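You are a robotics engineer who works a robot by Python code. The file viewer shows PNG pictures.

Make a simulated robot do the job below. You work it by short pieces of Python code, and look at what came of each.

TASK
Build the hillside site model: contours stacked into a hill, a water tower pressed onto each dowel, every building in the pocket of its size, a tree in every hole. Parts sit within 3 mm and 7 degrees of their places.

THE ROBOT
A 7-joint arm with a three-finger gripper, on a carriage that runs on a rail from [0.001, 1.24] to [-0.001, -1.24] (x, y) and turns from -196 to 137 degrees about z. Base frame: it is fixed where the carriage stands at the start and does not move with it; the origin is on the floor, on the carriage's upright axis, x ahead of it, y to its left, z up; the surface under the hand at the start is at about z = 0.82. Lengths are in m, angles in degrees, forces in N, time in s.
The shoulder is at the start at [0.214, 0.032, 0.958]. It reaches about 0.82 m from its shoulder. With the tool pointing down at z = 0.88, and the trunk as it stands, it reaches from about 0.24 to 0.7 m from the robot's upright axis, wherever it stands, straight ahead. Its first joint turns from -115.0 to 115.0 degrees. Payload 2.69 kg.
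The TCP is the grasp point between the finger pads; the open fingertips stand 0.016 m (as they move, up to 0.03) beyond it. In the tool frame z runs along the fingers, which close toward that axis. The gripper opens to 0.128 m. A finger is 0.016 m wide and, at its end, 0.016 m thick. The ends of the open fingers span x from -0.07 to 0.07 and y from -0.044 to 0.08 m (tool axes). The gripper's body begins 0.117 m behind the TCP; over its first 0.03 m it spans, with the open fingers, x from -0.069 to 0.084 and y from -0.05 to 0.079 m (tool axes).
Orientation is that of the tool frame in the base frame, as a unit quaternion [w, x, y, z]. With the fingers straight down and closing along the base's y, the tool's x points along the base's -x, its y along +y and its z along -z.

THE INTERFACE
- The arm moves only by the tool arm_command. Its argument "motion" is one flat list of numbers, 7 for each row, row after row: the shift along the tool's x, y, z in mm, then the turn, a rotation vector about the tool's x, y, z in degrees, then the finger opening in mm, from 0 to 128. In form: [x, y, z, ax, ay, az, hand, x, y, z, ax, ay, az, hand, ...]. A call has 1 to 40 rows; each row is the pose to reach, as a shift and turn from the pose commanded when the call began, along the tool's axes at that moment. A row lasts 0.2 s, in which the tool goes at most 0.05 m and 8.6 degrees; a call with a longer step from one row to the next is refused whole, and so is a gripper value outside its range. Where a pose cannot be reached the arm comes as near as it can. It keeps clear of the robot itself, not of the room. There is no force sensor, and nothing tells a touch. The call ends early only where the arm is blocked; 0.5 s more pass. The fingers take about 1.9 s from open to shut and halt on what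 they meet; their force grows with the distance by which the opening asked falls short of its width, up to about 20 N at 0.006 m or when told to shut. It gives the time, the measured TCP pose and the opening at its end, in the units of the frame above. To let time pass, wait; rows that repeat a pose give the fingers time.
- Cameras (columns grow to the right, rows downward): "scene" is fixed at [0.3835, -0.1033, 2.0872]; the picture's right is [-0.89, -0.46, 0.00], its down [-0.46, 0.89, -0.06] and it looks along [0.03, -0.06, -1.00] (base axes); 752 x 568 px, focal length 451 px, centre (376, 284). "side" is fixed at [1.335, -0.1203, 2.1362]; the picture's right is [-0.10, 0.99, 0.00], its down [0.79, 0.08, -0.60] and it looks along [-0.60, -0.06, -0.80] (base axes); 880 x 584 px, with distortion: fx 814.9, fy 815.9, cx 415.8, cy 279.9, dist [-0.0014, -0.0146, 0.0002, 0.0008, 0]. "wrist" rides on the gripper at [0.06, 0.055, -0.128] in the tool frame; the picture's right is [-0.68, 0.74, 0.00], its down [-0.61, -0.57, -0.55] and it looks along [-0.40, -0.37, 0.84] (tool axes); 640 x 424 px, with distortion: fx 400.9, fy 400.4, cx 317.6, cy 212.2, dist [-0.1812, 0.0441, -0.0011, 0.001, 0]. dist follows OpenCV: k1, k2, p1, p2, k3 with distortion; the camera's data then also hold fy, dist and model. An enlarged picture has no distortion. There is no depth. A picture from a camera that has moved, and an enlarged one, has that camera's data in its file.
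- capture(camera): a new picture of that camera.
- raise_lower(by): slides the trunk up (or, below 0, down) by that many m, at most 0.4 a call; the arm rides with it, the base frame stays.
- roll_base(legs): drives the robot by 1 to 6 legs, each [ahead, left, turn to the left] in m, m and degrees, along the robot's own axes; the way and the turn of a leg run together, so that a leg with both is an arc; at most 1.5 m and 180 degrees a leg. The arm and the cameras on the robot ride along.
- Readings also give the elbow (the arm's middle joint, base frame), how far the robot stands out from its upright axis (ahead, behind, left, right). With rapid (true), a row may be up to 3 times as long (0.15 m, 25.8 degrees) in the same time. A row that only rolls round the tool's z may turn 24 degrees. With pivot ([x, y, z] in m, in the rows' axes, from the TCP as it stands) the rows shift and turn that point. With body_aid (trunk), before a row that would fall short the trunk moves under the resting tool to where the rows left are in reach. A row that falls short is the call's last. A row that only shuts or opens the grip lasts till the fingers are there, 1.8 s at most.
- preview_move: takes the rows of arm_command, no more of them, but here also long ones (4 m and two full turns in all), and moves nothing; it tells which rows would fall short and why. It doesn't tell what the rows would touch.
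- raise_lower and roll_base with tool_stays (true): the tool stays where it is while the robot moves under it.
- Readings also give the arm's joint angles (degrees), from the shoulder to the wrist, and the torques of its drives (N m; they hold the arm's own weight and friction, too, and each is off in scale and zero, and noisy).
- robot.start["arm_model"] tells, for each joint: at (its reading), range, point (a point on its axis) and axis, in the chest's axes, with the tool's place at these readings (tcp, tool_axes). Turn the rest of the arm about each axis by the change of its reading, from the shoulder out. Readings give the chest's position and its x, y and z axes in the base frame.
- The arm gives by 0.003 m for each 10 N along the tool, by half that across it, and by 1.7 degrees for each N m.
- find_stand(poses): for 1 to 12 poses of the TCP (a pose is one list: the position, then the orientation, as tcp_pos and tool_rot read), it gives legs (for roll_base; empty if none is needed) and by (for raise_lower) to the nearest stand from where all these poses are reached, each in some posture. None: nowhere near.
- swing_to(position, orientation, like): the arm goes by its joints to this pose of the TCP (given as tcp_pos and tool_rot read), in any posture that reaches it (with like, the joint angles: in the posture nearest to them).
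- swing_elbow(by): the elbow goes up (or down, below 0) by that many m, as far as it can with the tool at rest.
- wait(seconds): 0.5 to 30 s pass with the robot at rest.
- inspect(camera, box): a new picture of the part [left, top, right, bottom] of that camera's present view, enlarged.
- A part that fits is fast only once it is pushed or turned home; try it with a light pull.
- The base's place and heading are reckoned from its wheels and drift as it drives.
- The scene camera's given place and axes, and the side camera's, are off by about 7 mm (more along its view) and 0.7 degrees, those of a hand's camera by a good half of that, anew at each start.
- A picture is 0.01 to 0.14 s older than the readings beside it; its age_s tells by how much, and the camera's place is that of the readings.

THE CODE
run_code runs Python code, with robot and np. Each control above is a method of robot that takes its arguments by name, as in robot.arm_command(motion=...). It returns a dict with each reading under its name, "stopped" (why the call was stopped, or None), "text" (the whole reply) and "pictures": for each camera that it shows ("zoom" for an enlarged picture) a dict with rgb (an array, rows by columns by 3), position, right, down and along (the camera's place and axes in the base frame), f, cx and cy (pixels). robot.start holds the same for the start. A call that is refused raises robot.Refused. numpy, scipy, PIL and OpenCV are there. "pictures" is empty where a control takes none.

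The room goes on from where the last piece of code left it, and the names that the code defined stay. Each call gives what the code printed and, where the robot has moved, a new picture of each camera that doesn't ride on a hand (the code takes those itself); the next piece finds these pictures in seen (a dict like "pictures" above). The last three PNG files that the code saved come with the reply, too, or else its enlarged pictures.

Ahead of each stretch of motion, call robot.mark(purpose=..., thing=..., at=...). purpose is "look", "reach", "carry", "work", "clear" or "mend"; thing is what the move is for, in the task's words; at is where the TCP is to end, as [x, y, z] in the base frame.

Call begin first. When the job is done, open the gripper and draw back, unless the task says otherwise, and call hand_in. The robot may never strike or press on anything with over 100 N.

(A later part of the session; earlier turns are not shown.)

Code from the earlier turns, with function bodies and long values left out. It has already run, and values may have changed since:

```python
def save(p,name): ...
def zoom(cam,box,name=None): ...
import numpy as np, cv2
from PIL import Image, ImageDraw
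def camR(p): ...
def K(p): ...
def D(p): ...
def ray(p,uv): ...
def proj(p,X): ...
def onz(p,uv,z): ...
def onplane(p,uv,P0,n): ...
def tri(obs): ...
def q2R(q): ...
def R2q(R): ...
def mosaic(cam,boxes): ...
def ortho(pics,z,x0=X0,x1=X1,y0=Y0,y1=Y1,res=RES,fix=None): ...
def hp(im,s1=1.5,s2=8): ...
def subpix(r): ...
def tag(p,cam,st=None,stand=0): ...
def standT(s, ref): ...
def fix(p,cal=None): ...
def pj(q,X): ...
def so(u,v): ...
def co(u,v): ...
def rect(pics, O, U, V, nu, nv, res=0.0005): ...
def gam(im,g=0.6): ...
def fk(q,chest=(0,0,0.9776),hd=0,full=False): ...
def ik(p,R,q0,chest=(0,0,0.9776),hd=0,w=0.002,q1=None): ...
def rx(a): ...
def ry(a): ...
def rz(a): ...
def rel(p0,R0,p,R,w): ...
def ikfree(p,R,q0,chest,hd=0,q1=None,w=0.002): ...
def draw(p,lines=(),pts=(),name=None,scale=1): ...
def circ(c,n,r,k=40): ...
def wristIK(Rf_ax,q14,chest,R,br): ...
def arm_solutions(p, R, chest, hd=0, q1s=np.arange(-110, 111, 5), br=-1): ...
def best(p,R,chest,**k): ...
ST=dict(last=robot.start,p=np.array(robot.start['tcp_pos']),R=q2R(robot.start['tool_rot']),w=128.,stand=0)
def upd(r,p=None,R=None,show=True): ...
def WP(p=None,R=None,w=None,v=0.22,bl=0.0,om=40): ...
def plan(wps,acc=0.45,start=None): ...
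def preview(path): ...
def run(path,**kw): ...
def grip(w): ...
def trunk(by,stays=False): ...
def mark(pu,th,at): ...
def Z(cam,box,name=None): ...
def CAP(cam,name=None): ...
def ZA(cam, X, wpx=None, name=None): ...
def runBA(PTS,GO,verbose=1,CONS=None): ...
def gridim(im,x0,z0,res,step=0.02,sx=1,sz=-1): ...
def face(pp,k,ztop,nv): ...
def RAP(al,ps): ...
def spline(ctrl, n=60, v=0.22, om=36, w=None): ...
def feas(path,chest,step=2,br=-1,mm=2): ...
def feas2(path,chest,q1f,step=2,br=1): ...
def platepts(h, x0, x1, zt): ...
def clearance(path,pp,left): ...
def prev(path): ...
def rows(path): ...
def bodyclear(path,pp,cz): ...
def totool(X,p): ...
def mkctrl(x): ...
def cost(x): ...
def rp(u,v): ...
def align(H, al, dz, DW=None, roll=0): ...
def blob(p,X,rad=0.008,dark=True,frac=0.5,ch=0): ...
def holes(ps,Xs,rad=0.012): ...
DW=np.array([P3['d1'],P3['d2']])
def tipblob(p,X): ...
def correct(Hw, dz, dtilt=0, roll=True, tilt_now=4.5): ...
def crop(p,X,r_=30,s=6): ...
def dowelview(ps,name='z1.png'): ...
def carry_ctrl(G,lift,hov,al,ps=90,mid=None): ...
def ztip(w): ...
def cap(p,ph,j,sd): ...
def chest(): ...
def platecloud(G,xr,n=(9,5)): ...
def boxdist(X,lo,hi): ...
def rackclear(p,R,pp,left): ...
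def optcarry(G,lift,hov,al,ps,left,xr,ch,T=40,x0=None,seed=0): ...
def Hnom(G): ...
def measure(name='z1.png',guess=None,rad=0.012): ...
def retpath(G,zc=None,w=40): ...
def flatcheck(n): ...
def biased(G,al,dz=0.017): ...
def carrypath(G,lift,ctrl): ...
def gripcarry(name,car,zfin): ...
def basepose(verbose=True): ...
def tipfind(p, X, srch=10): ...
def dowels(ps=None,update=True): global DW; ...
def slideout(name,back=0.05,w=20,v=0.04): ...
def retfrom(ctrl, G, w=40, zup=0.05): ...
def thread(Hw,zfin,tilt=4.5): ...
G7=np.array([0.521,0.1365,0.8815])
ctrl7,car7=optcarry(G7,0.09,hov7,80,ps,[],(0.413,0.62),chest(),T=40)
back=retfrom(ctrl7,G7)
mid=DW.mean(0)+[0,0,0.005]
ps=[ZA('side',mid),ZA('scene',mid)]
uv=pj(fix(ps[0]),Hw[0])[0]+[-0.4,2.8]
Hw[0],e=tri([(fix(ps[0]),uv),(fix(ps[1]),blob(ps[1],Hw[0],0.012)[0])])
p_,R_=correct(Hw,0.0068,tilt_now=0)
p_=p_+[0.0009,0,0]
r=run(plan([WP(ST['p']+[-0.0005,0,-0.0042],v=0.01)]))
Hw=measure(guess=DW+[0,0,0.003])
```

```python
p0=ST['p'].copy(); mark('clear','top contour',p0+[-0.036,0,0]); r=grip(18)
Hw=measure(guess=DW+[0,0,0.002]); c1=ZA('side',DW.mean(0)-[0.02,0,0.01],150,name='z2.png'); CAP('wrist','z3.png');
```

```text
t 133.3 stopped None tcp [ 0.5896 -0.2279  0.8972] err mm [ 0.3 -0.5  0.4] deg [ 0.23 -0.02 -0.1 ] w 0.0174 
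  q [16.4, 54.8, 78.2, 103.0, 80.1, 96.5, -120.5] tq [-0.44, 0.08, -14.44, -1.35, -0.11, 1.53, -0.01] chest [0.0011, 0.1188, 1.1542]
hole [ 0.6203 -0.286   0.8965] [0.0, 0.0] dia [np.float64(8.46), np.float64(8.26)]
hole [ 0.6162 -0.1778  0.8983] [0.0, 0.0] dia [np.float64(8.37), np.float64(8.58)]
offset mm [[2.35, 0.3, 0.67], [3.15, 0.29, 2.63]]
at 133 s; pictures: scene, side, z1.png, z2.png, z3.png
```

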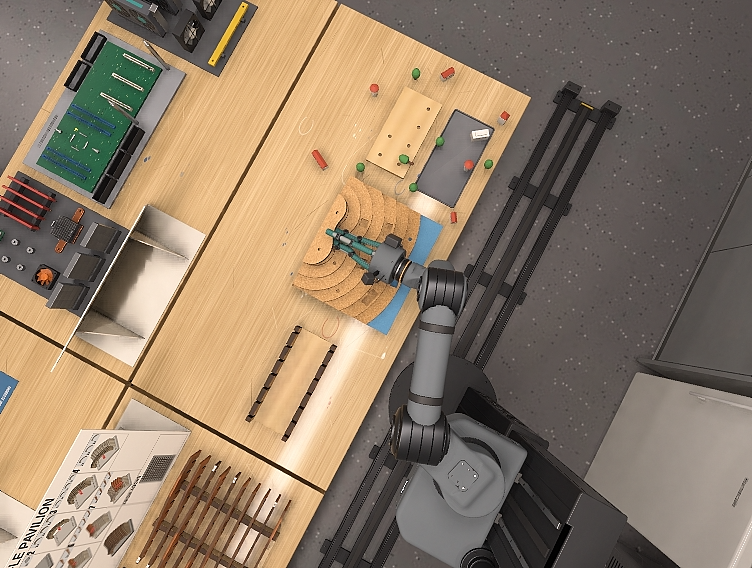

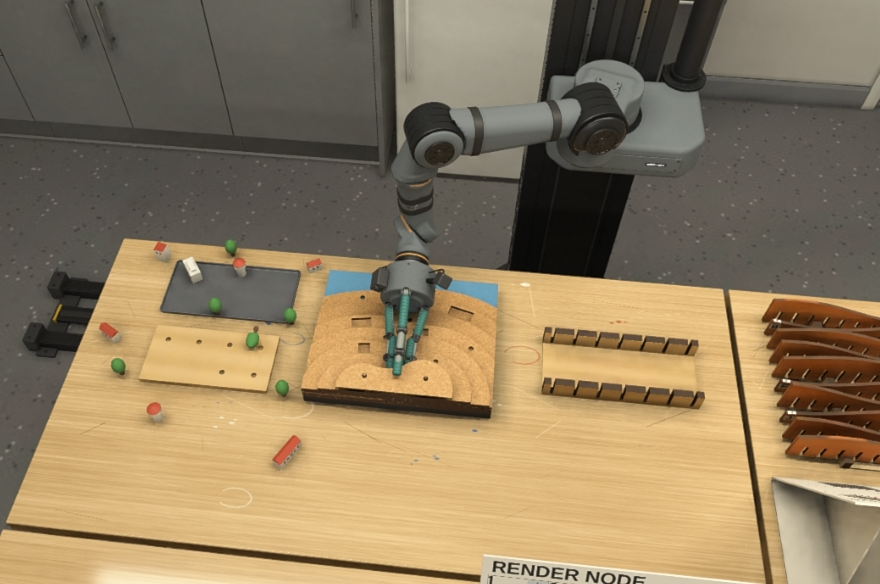

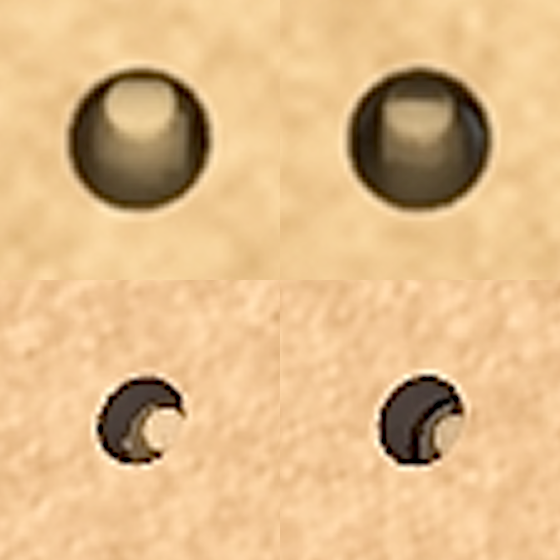

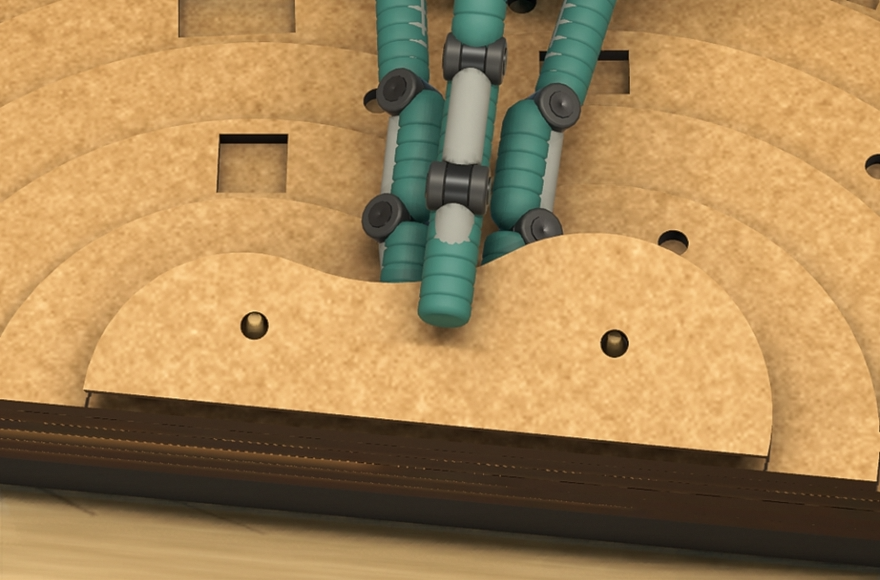

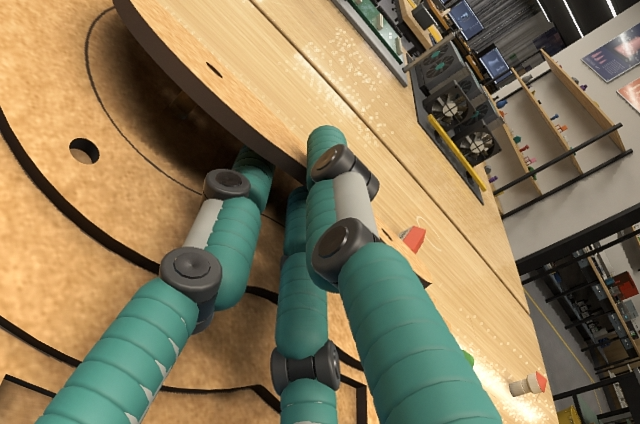

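```python
r=run(plan([WP(p0+[-0.036,0,0],w=18,v=0.025)]))
c1=ZA('side',DW.mean(0)-[0.02,0,0.01],150,name='z2.png'); CAP('wrist','z3.png');
```

```text
t 135.3 stopped None tcp [ 0.5527 -0.228   0.8979] err mm [-0.6 -0.6  1.1] deg [ 0.23 -0.02 -0.1 ] w 0.0174 
  q [17.9, 59.3, 77.9, 106.7, 74.4, 97.4, -124.3] tq [0.1, 0.07, -14.5, -1.11, -0.23, 1.53, 0.04] chest [0.0011, 0.1188, 1.1542]
at 135 s; pictures: scene, side, z2.png, z3.png
```

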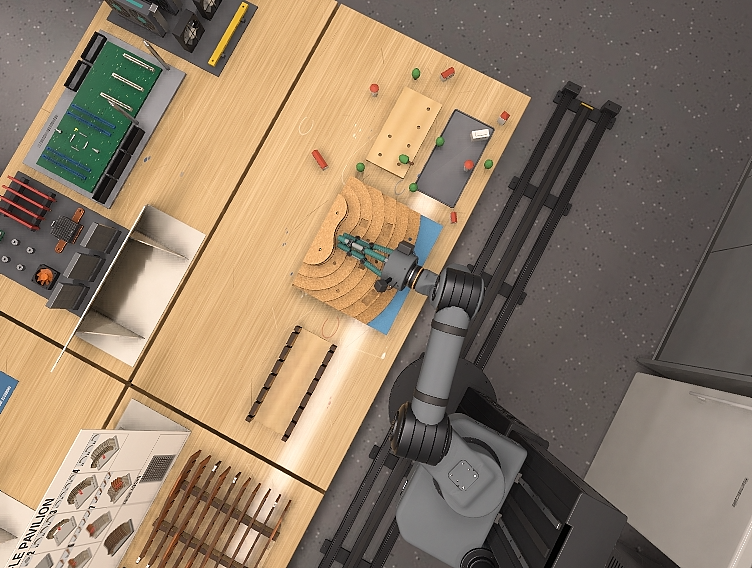

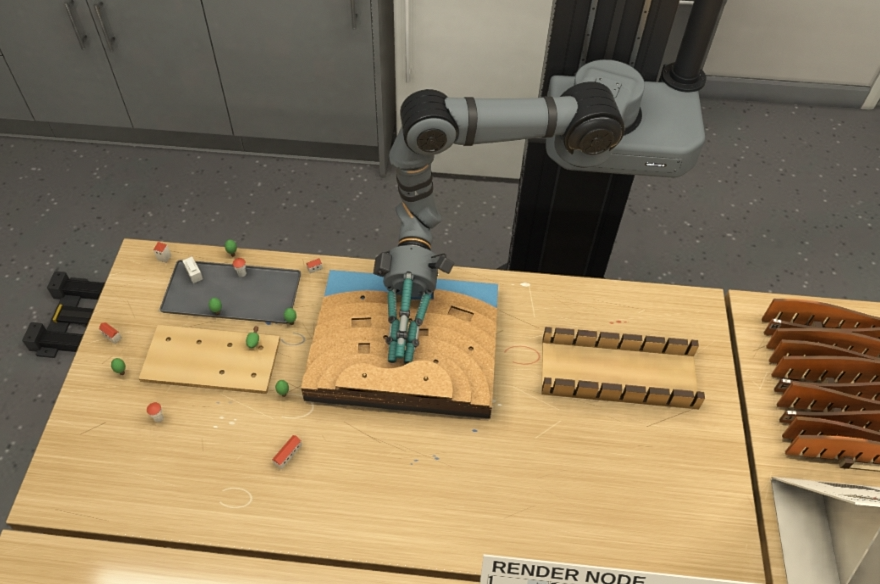

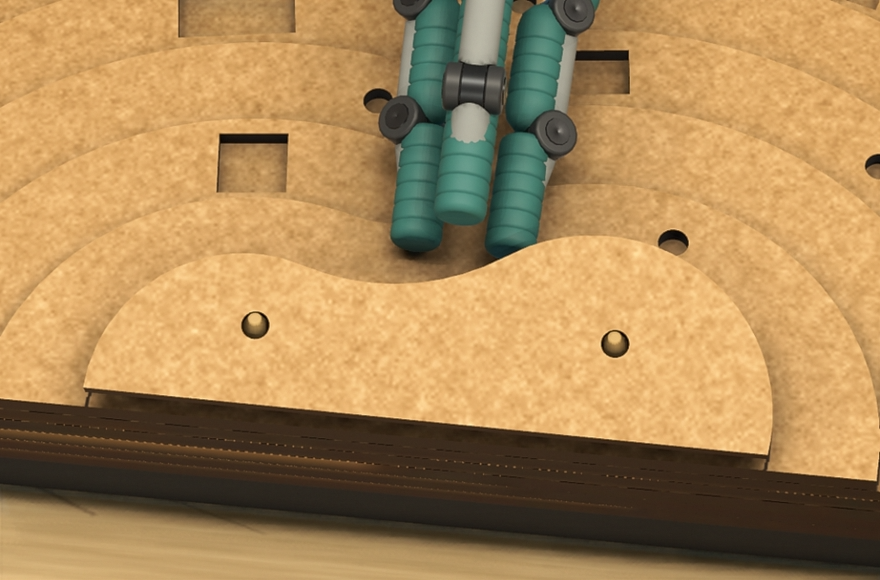

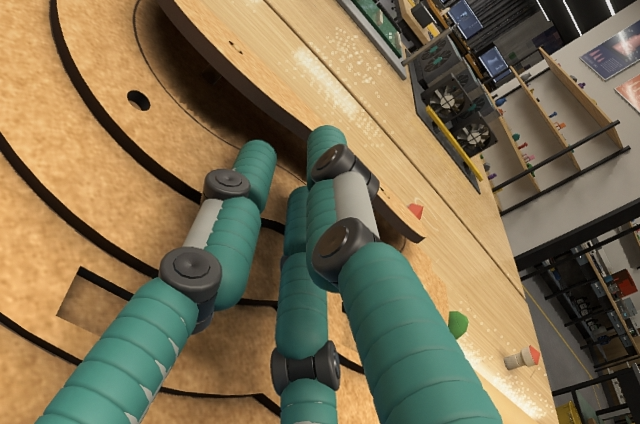

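```python
p0=ST['p'].copy(); mark('work','top contour',[0.591,-0.229,0.9025])
r=run(plan([WP([p0[0],p0[1],0.938],v=0.08,bl=0.012),WP([0.591,-0.229,0.938],v=0.08,bl=0.008),WP([0.591,-0.229,0.928],v=0.04),WP([0.591,-0.229,0.912],v=0.015)]))
c1=ZA('side',DW.mean(0)-[0.02,0,0.01],150,name='z2.png'); CAP('wrist','z3.png');
```

```text
t 138.0 stopped None tcp [ 0.5911 -0.229   0.9121] err mm [0.1 0.  0.1] deg [ 0.23 -0.02 -0.1 ] w 0.0174 
  q [15.4, 55.8, 75.4, 104.6, 80.1, 96.0, -119.0] tq [-0.58, 0.16, -14.74, -2.02, 0.09, 1.62, 0.01] chest [0.0011, 0.1189, 1.1542]
at 138 s; pictures: scene, side, z2.png, z3.png
```

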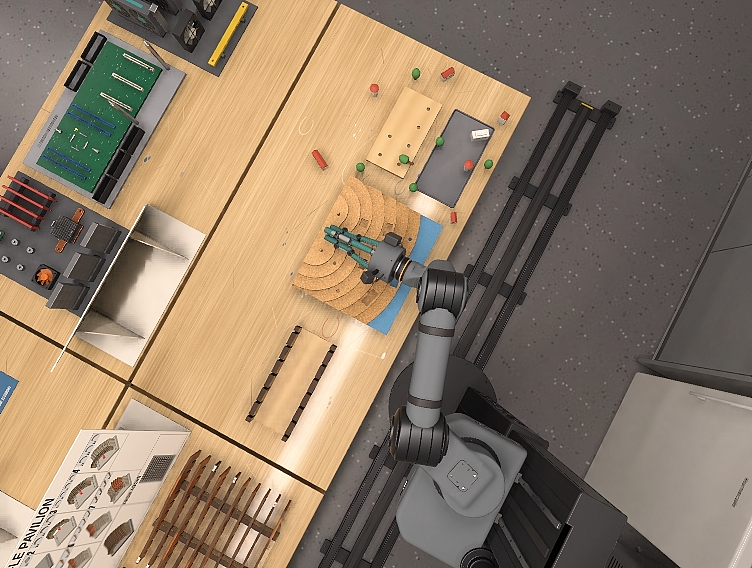

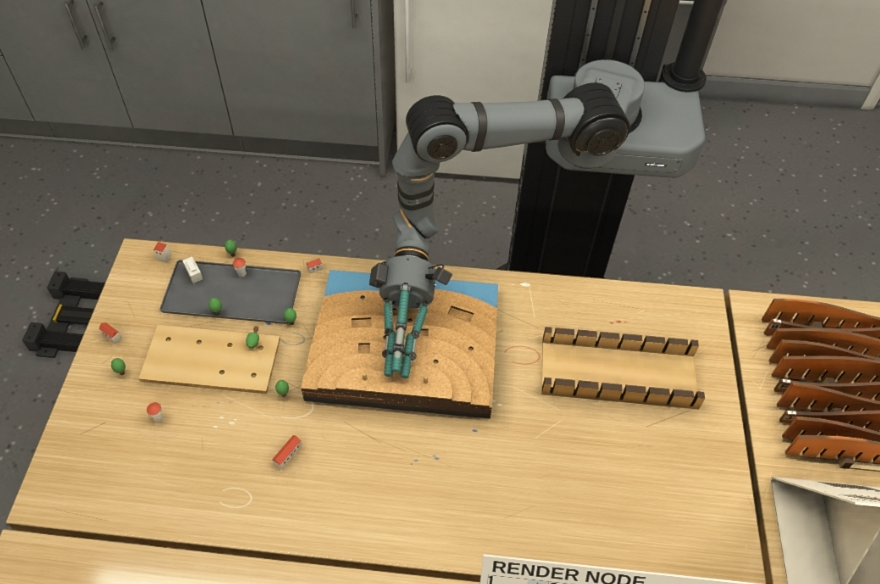

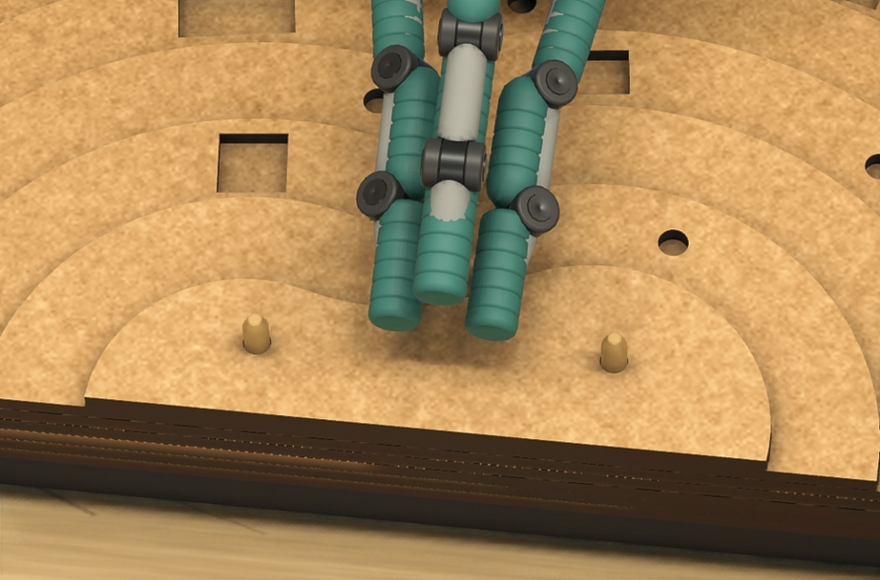

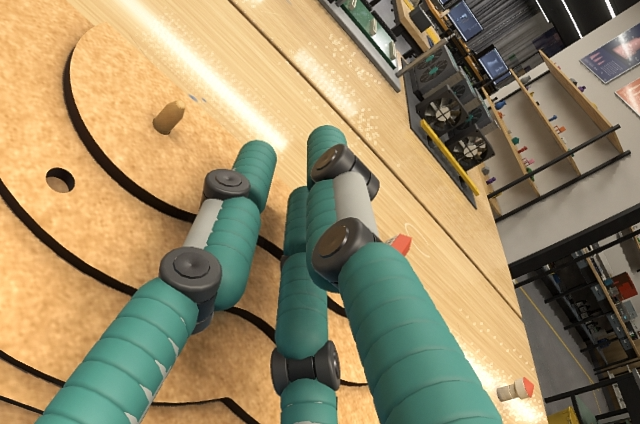

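```python
approx=dict(T1=(0.705,-0.655),T2=(0.365,-0.577),Blong=(0.742,-0.408),Bwhite=(0.372,-0.677),Btall=(0.337,-0.748),Bmed=(0.535,-0.790),Bsmall=(0.335,-0.432),
 tr1=(0.318,-0.607),tr2=(0.465,-0.602),tr3=(0.473,-0.452),tr4=(0.632,-0.436),tr5=(0.618,-0.745),tr6=(0.525,-0.518))
OB={}
for k,(x,y) in approx.items():
    X=np.array([x,y,0.842]); OB[k]=(X,ZA('side',X),ZA('scene',X))
def tile(keys,name,r_=100,s=2):
    rows_=[np.hstack([crop(OB[k][j],OB[k][0],r_,s) for k in keys]) for j in (1,2)]
    Image.fromarray(np.vstack(rows_)).save(name)
tile(['T1','T2','tr6'],'z1.png'); tile(['Blong','Bwhite','Btall'],'z2.png'); tile(['Bmed','Bsmall','tr1'],'z3.png')
```

```text
at 138 s; pictures: z1.png, z2.png, z3.png
```

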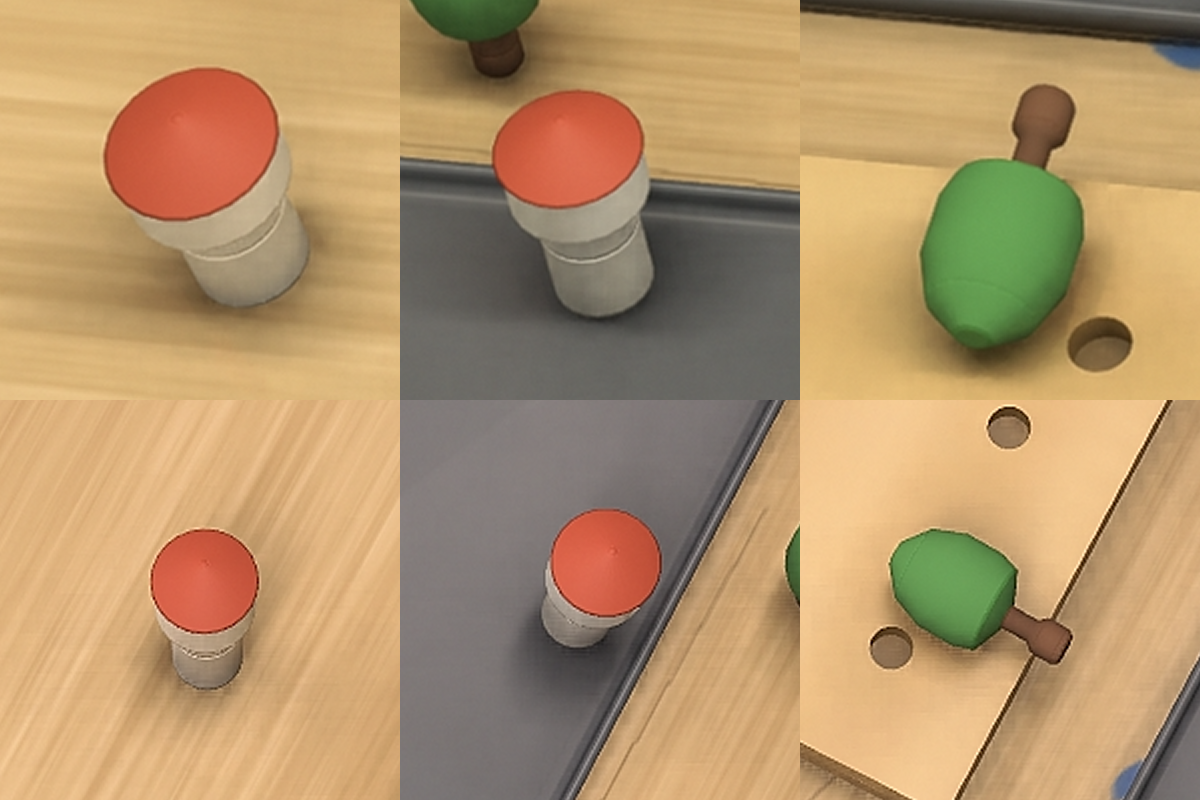

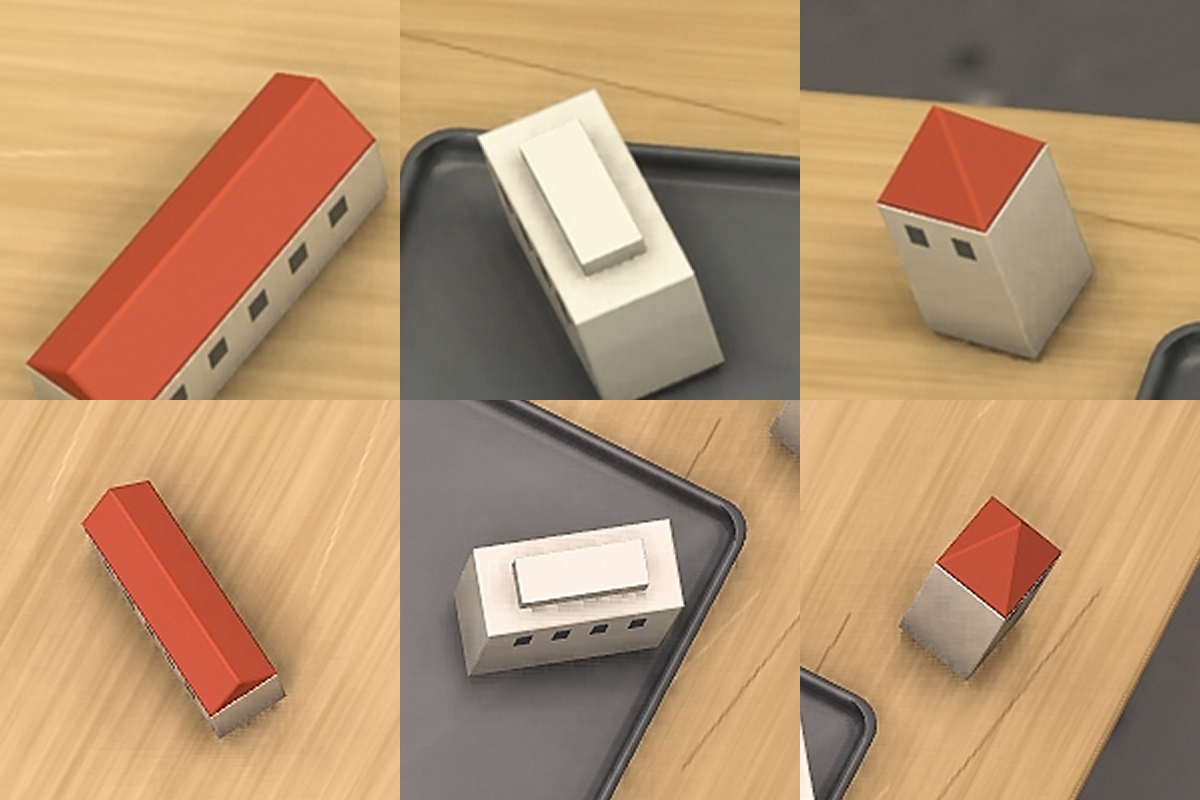

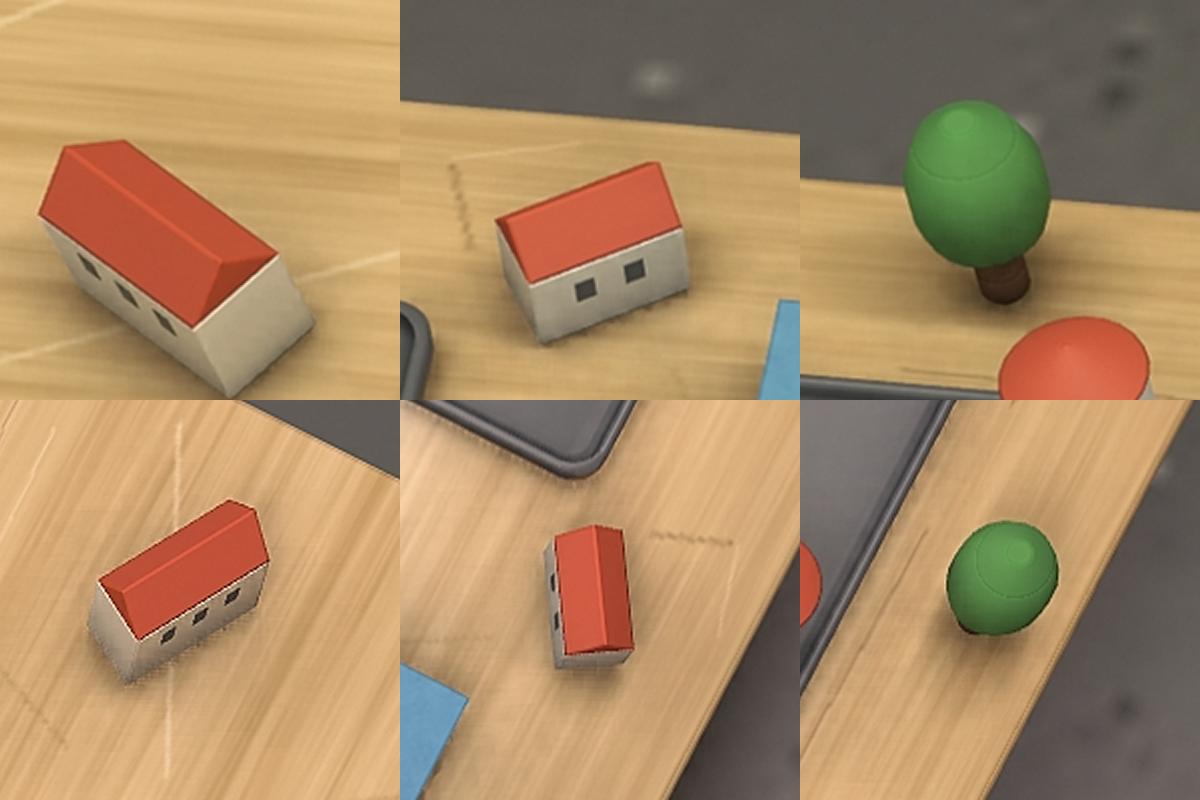

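```python
def tuv(k,j,col,uv,r_=100,s=2):
    u,v=pj(fix(OB[k][j]),OB[k][0])[0]; cx=uv[0]-col*2*r_*s; cy=uv[1]-(j-1)*2*r_*s
    return (fix(OB[k][j]),(u-r_+(cx+0.5)/s,v-r_+(cy+0.5)/s))
def t2(k,col,a_,b_):
    X,e=tri([tuv(k,1,col,a_),tuv(k,2,col,b_)]); print(k,X,e); return X
F={}
F['T1']=[t2('T1',0,(191.5,144),(205,581.5)),t2('T1',0,(178,119),(205,563))]
F['T2']=[t2('T2',1,(568,149),(606.5,563)),t2('T2',1,(560,120),(614,551))]
F['Blong']=[t2('Blong',0,(276,73),(276,674)),t2('Blong',0,(376,140),(210,715)),t2('Blong',0,(27,363),(150,481)),t2('Blong',0,(319,79),(240,682))]
F['Bwhite']=[t2('Bwhite',1,*x) for x in [((595,90),(684,605)),((478,137),(668,519)),((577,324),(473,548)),((694,273),(489,635))]]
F['Btall']=[t2('Btall',2,*x) for x in [((878,204),(993,497)),((987,233),(936,563)),((1047,143),(1006,617)),((935,107),(1062,552)),((946,135),(1018,524))]]
F['Bmed']=[t2('Bmed',0,*x) for x in [((39,213),(229,500)),((126,140),(270,560)),((278,254),(139,640)),((193,328),(99,580)),((65,147),(255,510)),((220,261),(123,591))]]
F['Bsmall']=[t2('Bsmall',1,*x) for x in [((529,285),(555,536)),((682,227),(566,655)),((496,219),(623,530)),((505,220),(596,525)),((660,162),(607,645))]]
F['tr1']=[t2('tr1',2,(957,122),(1019,552))]
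t2('tr6',2,(972,335),(893,560)); t2('tr6',2,(1047,104),(1065,650))
tile(['tr2','tr3'],'z1.png');tile(['tr4','tr5'],'z2.png')
hs=[ZA('side',[x,y,0.855]) for x in (0.44,0.56) for y in (-0.31,-0.14)]; hc=[ZA('scene',[x,y,0.855]) for x in (0.44,0.56) for y in (-0.31,-0.14)]
Image.fromarray(gridim(rect(hs,[0.37,-0.39,0.857],[0,1,0],[1,0,0],1060,900,0.0003),-0.39,0.37,0.0003,sz=1)).save('z3.png')
```

```text
T1 [ 0.7025 -0.6536  0.8551] [0.1, 0.1]
T1 [ 0.7025 -0.6537  0.863 ] [0.3, 0.3]
T2 [ 0.3678 -0.5788  0.8592] [0.0, 0.0]
T2 [ 0.3676 -0.5789  0.867 ] [0.1, 0.1]
Blong [ 0.7188 -0.4018  0.8373] [0.1, 0.1]
Blong [ 0.7279 -0.3855  0.8375] [0.3, 0.3]
Blong [ 0.7674 -0.4289  0.8369] [0.2, 0.2]
Blong [ 0.7231 -0.3938  0.8459] [0.2, 0.2]
Bwhite [ 0.354  -0.6814  0.849 ] [0.2, 0.2]
Bwhite [ 0.3666 -0.6979  0.8496] [0.1, 0.1]
Bwhite [ 0.4038 -0.6706  0.8497] [0.3, 0.3]
Bwhite [ 0.3911 -0.654   0.8494] [0.2, 0.2]
Btall [ 0.3499 -0.7624  0.8548] [0.2, 0.2]
Btall [ 0.3546 -0.7418  0.8554] [0.3, 0.3]
Btall [ 0.3343 -0.7373  0.8557] [0.4, 0.4]
Btall [ 0.3298 -0.7574  0.857 ] [0.3, 0.3]
Btall [ 0.3423 -0.7512  0.8666] [1.7, 1.7]
Bmed [ 0.54   -0.8151  0.8417] [0.1, 0.1]
Bmed [ 0.5246 -0.8062  0.8415] [0.3, 0.3]
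Bmed [ 0.5433 -0.7747  0.8412] [0.2, 0.2]
Bmed [ 0.5585 -0.7835  0.8413] [0.2, 0.2]
Bmed [ 0.5324 -0.8108  0.8501] [0.2, 0.2]
Bmed [ 0.551  -0.7789  0.8501] [0.2, 0.2]
Bsmall [ 0.3507 -0.4418  0.8371] [0.0, 0.0]
Bsmall [ 0.3357 -0.4181  0.8372] [0.0, 0.0]
Bsmall [ 0.3374 -0.4501  0.8374] [0.2, 0.2]
Bsmall [ 0.3438 -0.4462  0.8455] [0.1, 0.1]
Bsmall [ 0.3288 -0.4223  0.8458] [0.0, 0.0]
tr1 [ 0.3203 -0.6095  0.8655] [0.1, 0.1]
tr6 [ 0.5514 -0.5153  0.8433] [0.8, 0.8]
tr6 [ 0.5059 -0.5147  0.8413] [0.1, 0.1]
at 138 s; pictures: z1.png, z2.png, z3.png
```

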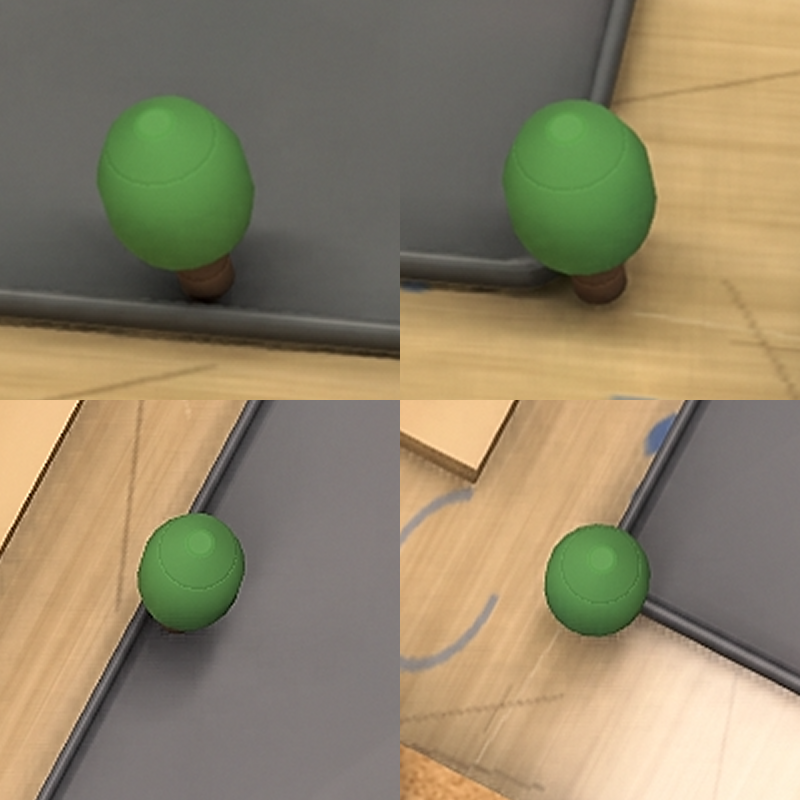

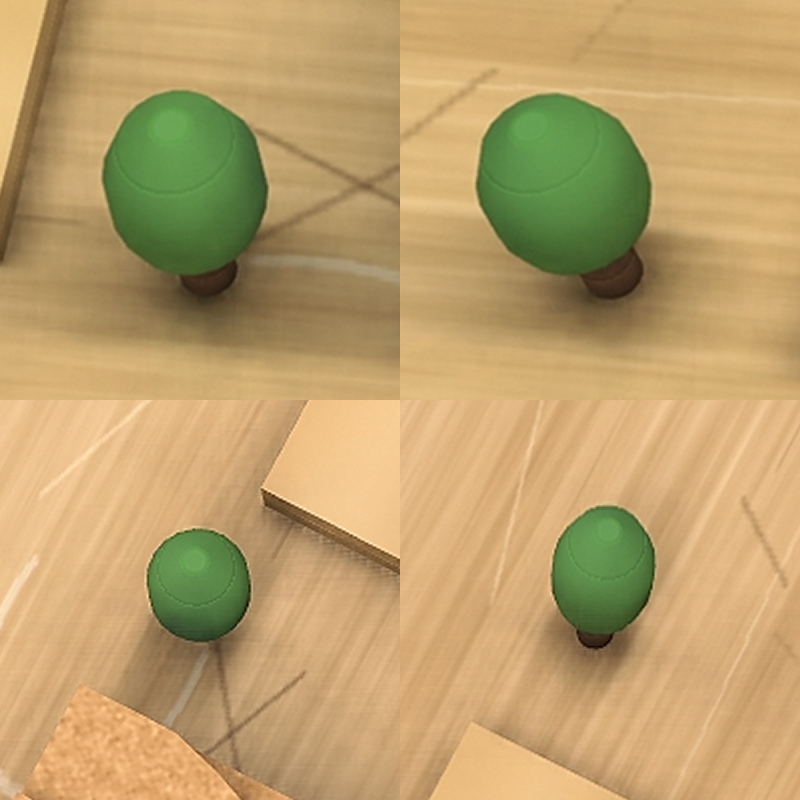

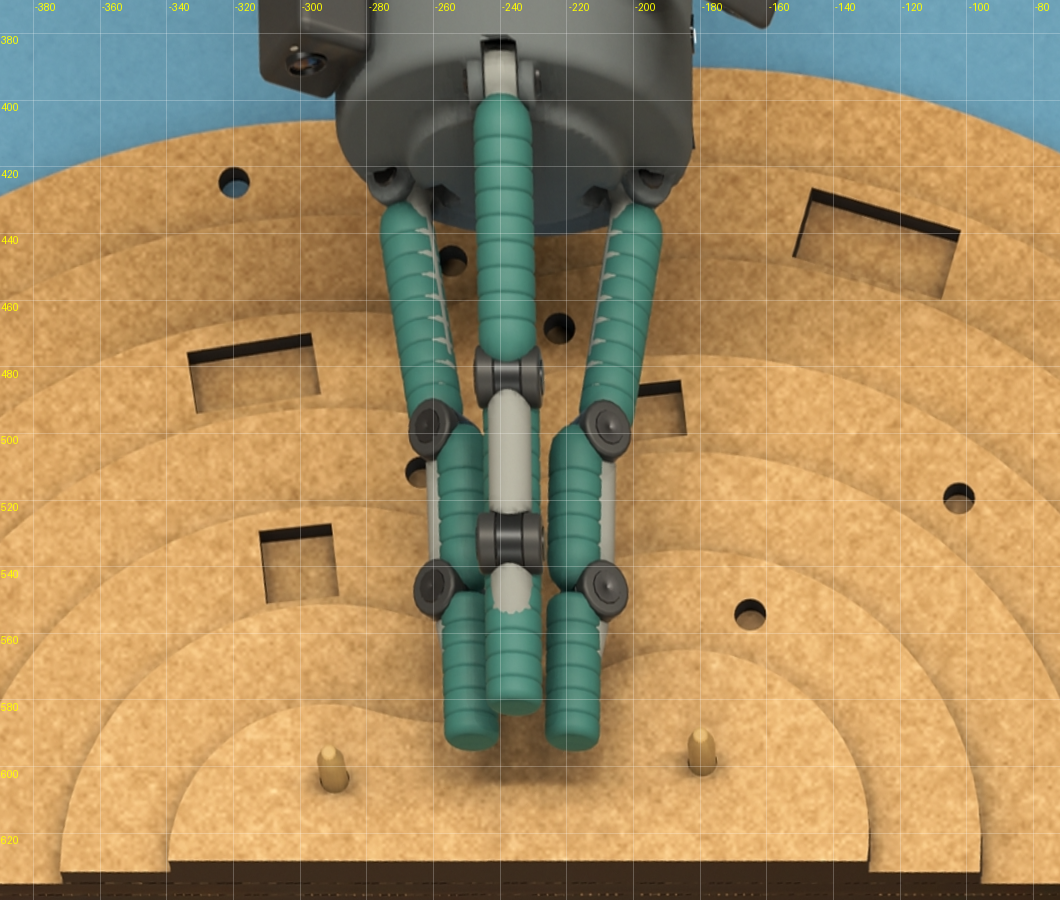

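```python
F['tr2']=[t2('tr2',0,(153,122),(200,543))]; F['tr3']=[t2('tr3',1,(566,127),(604,559))]
F['tr4']=[t2('tr4',0,(167,125),(194,560))]; F['tr5']=[t2('tr5',1,(528,125),(608,530))]
print('tower rim dia',107/2/OB['T1'][2]['f']*((F['T1'][0]-OB['T1'][2]['position'])@OB['T1'][2]['along']))
chS=(0,-0.48,1.154)
for nm,p in dict(T1=(0.7025,-0.6536,0.868),T1up=(0.7025,-0.6536,0.95),T2=(0.368,-0.579,0.872),d2=(0.613,-0.178,0.95),Btall=(0.342,-0.75,0.87),Bsmall=(0.34,-0.434,0.858),tr1=(0.32,-0.61,0.87),P2=(0.44,-0.128,0.89),H5=(0.523,-0.102,0.93)).items():
    s=[(m,q) for m,q in arm_solutions(np.array(p),RAP(0,160),chS,br=1) if m>3]
    m,q=max(s,key=lambda x:min(x[0],x[1][5]-10)); print(nm,s[0][1][0],s[-1][1][0],round(m),np.round(q))
p0=ST['p'].copy()
ctrl=[[*p0,80,90],[*(p0+[0,0,0.05]),74,92],[0.64,-0.17,1.0,40,120],[0.685,-0.09,0.99,8,150],[0.695,-0.058,0.965,0,160]]
up=plan(spline(ctrl,om=41,w=44)); print(len(up),prev(up)); feas2(up,chest(),lambda s:15)
```

```text
tr2 [ 0.4692 -0.603   0.8696] [0.2, 0.2]
tr3 [ 0.4748 -0.4543  0.8649] [0.0, 0.0]
tr4 [ 0.6328 -0.4375  0.8656] [0.2, 0.2]
tr5 [ 0.6195 -0.7485  0.8658] [0.1, 0.1]
tower rim dia 0.025219232660189064
T1 -5.0 35.0 30 [ 15.   0.  71.  45. -21.  76. -17.]
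T1up 0.0 30.0 24 [ 15.   0.  64.  39. -27.  92. -22.]
T2 -90.0 105.0 21 [-70. 114.  42. 111.  -8.  31. -32.]
d2 -65.0 10.0 49 [-30.   2.  52.  64. -21.  75.  27.]
Btall -70.0 105.0 33 [-35. 102.  47. 100. -10.  39. -57.]
Bsmall -105.0 95.0 13 [  85. -122.   42.  117.   -6.   24.   51.]
tr1 -80.0 105.0 15 [-65. 120.  40. 117.  -7.  26. -41.]
P2 -105.0 40.0 55 [ 20. -80.  57.  70. -17.  62.  63.]
H5 -90.0 15.0 57 [-15. -32.  51.  72. -18.  67.  49.]
16 every row is in reach
0 [ 0.591 -0.229  0.92 ] wrist [ 0.32 -0.23  0.97] q1 -45.0 105.0 m 41 [  15.   56.   73.  106.   80.   94. -117.]
2 [ 0.601 -0.217  0.958] wrist [ 0.34 -0.25  1.06] q1 -45.0 105.0 m 39 [ 15.  53.  58. 108.  76.  77. -97.]
4 [ 0.617 -0.196  0.977] wrist [ 0.39 -0.26  1.13] q1 -35.0 105.0 m 46 [ 15.  47.  49. 101.  62.  66. -71.]
6 [ 0.634 -0.172  0.986] wrist [ 0.46 -0.26  1.19] q1 -25.0 105.0 m 58 [ 15.  39.  46.  89.  41.  64. -48.]
8 [ 0.651 -0.147  0.99 ] wrist [ 0.53 -0.24  1.23] q1 -15.0 90.0 m 60 [ 15.  30.  47.  75.  19.  69. -32.]
10 [ 0.667 -0.12   0.99 ] wrist [ 0.6  -0.19  1.25] q1 -10.0 70.0 m 46 [ 15.  20.  51.  61.   0.  79. -25.]
12 [ 0.682 -0.09   0.983] wrist [ 0.66 -0.13  1.26] q1 -5.0 50.0 m 34 [ 15.  10.  56.  49. -16.  88. -23.]
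14 [ 0.694 -0.062  0.968] wrist [ 0.69 -0.07  1.25] q1 -5.0 35.0 m 29 [ 15.   2.  60.  44. -26.  91. -23.]
15 [ 0.695 -0.058  0.965] wrist [ 0.7  -0.06  1.25] q1 -5.0 35.0 m 29 [ 15.   1.  60.  44. -27.  91. -23.]
at 138 s; pictures: scene, side
```

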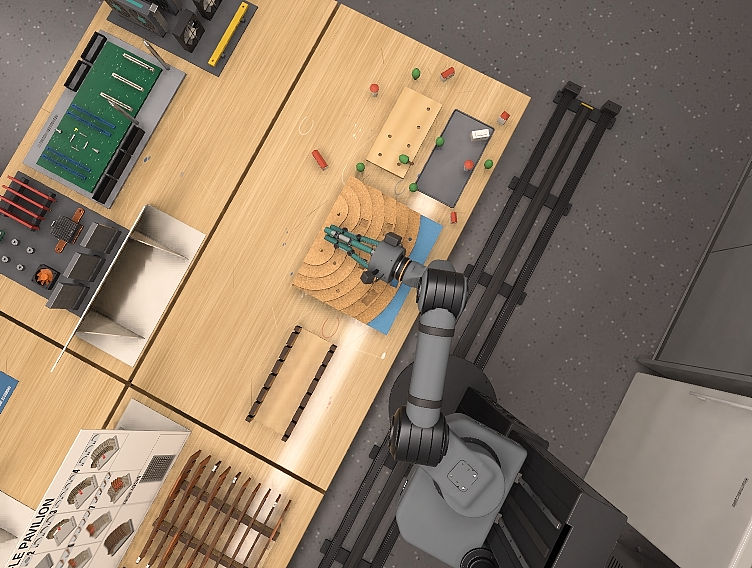

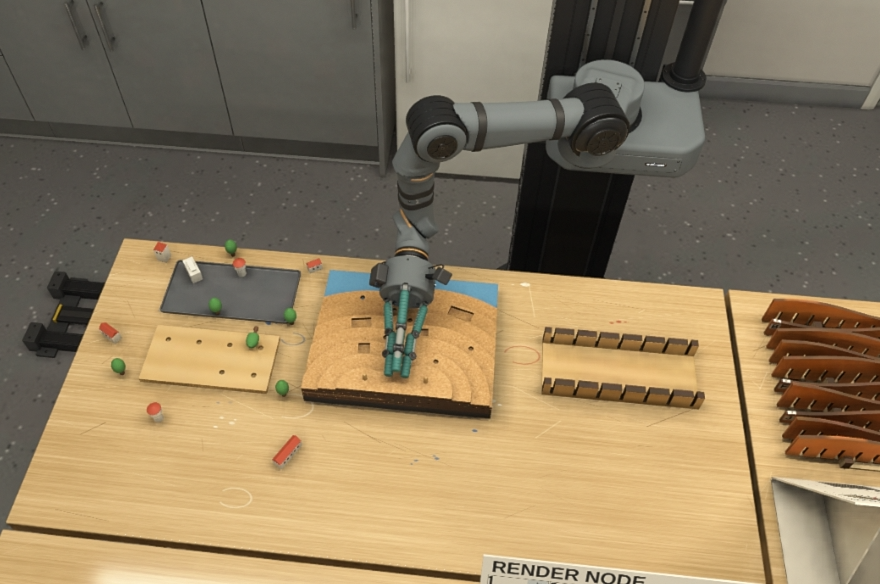

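```python
mark('reach','water tower',[0.7025,-0.6536,0.868])
r=run(up)
if not r['stopped']:
    pc=ST['p'].copy(); Rc=ST['R']; c0=np.array(r['chest position'])
    r=robot.roll_base(legs=[[0,-0.598,0]]); upd(r); ST['stand']=2; print(r['robot x, y, heading'],r['chest axes'])
    k1=CAP('wrist','z1.png'); k2=ZA('side',ST['p']-[0,0,0.03],190,'z2.png'); k3=ZA('wrist',F['T1'][0],160,'z3.png')
```

```text
t 141.6 stopped None tcp [ 0.6954 -0.0579  0.9642] err mm [ 0.4  0.1 -0.8] deg [-0.11  0.02 -0.28] w 0.0435 
  q [17.1, -2.1, 60.9, 42.1, -27.5, 92.0, -22.2] tq [0.21, 0.33, -18.29, -5.32, 0.14, -0.04, 0.05] chest [0.0011, 0.1188, 1.1542]
t 145.3 stopped None tcp [ 0.6957 -0.6575  0.9654] err mm [0. 0. 0.] deg [0. 0. 0.] w 0.0435 
  q [17.1, -2.1, 61.0, 42.0, -27.5, 92.1, -22.2] tq [-0.14, 0.15, -17.93, -5.71, 0.07, 0.11, -0.01] chest [-0.0013, -0.4795, 1.1549]
[0.0014, -0.4782, -0.1] [[1.0, 0.0, 0.0], [0.0, 1.0, 0.0002], [0.0, -0.0002, 1.0]]
at 145 s; pictures: scene, side, z1.png, z2.png, z3.png
```

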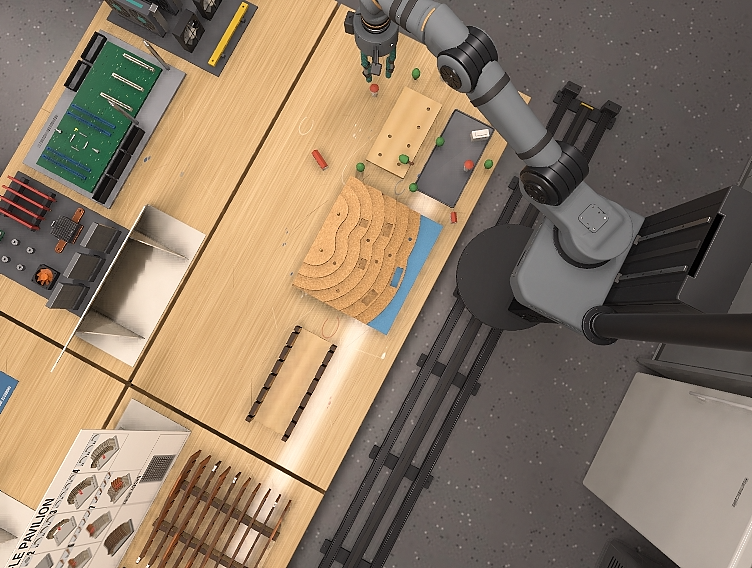

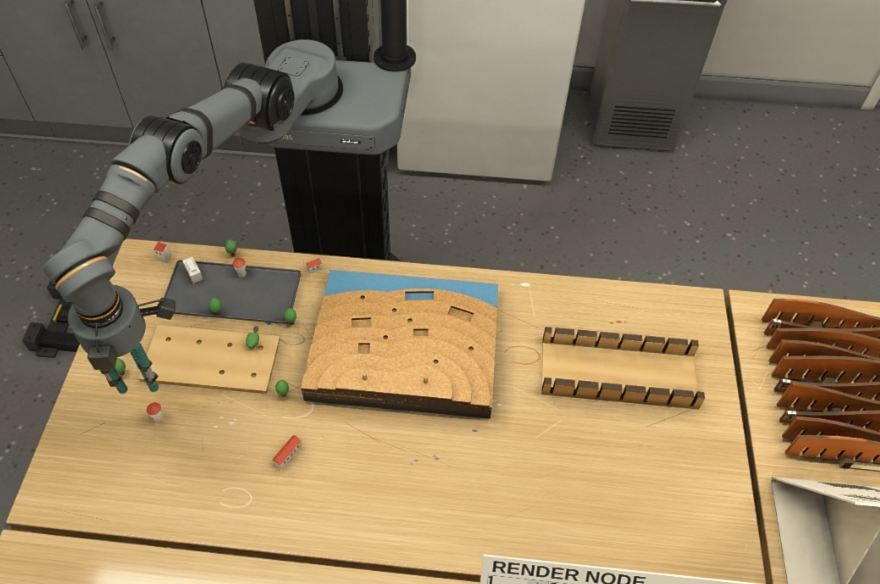

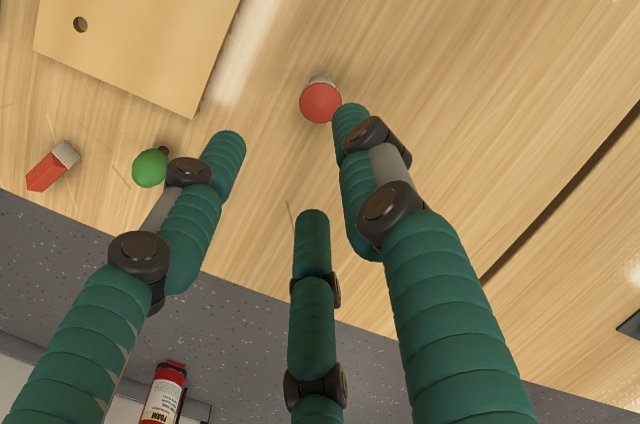

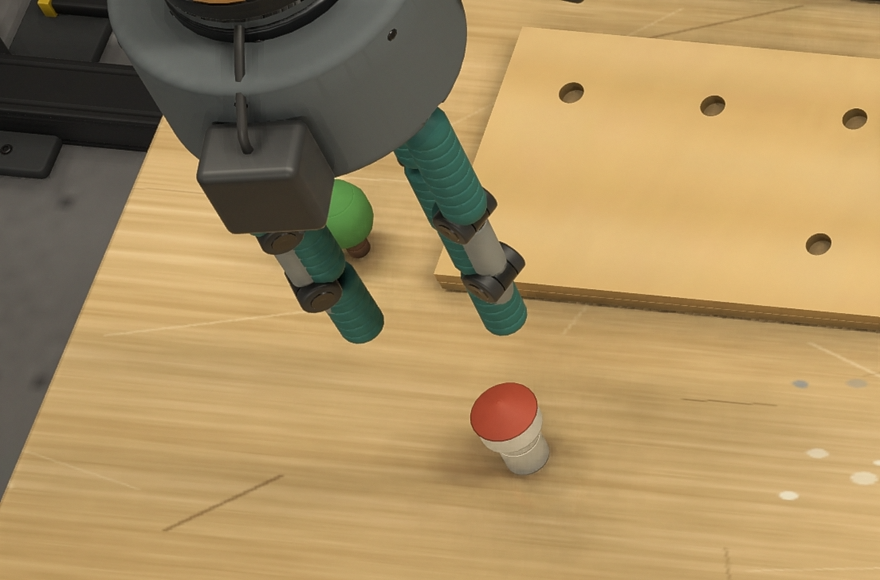

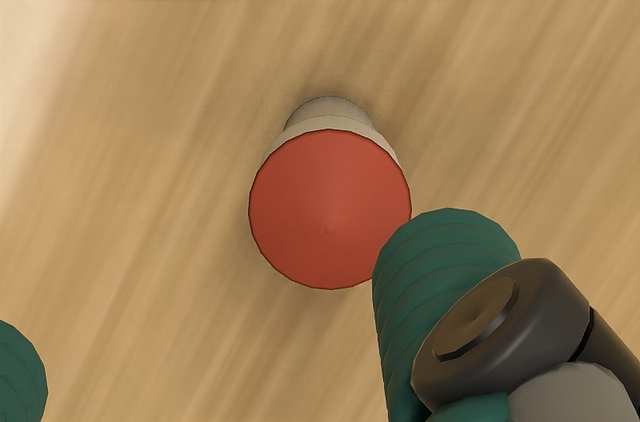

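```python
print('wrist apex',(onz(fix(k3),(329,230),0.863)-F['T1'][1])*1000,(onz(fix(k3),(330,209),0.8551)-F['T1'][0])*1000)
for uv,a_ in [((322,299),(210,0,-1)),((282,243),(210,1,-1)),((481,292),(90,0,1)),((448,233),(90,1,1))]:
    X=cap(k2,*a_); print((onz(fix(k2),uv,X[2])-X)*1000)
hs=[ZA('side',[x,y,0.855]) for x in (0.44,0.56) for y in (-0.31,-0.14)]; hc=[ZA('scene',[x,y,0.855]) for x in (0.44,0.56) for y in (-0.31,-0.14)]
def ortho_at(pics,c_,z,half=0.035,res=0.0002):
    n=int(2*half/res); return rect(pics,[c_[0]-half,c_[1]-half,z],[0,1,0],[1,0,0],n,n,res)
PK0={1:(0.400,-0.213),2:(0.440,-0.128),3:(0.482,-0.314),4:(0.497,-0.198),5:(0.546,-0.30)}
ZL={k:0.839+0.006*k for k in range(8)}
Image.fromarray(np.vstack([np.hstack([ortho_at(pp_,PK0[k],ZL[k]) for k in (1,2,3)]) for pp_ in (hs,hc)])).save('z1.png')
Image.fromarray(np.vstack([np.hstack([ortho_at(pp_,PK0[k],ZL[k]) for k in (4,5)]) for pp_ in (hs,hc)])).save('z2.png')
Image.fromarray(gridim(rect(hc,[0.37,-0.39,0.86],[0,1,0],[1,0,0],1060,950,0.0003),-0.39,0.37,0.0003,sz=1)).save('z3.png')
```

```text
wrist apex [ 1.0687  1.6398 -0.029 ] [ 0.9262  2.1441 -0.0039]
[-1.6064 -1.3765  0.    ]
[-0.3452 -0.9065  0.    ]
[-1.0268 -0.0599  0.    ]
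[-0.556  -1.5455  0.    ]
at 145 s; pictures: z1.png, z2.png, z3.png
```

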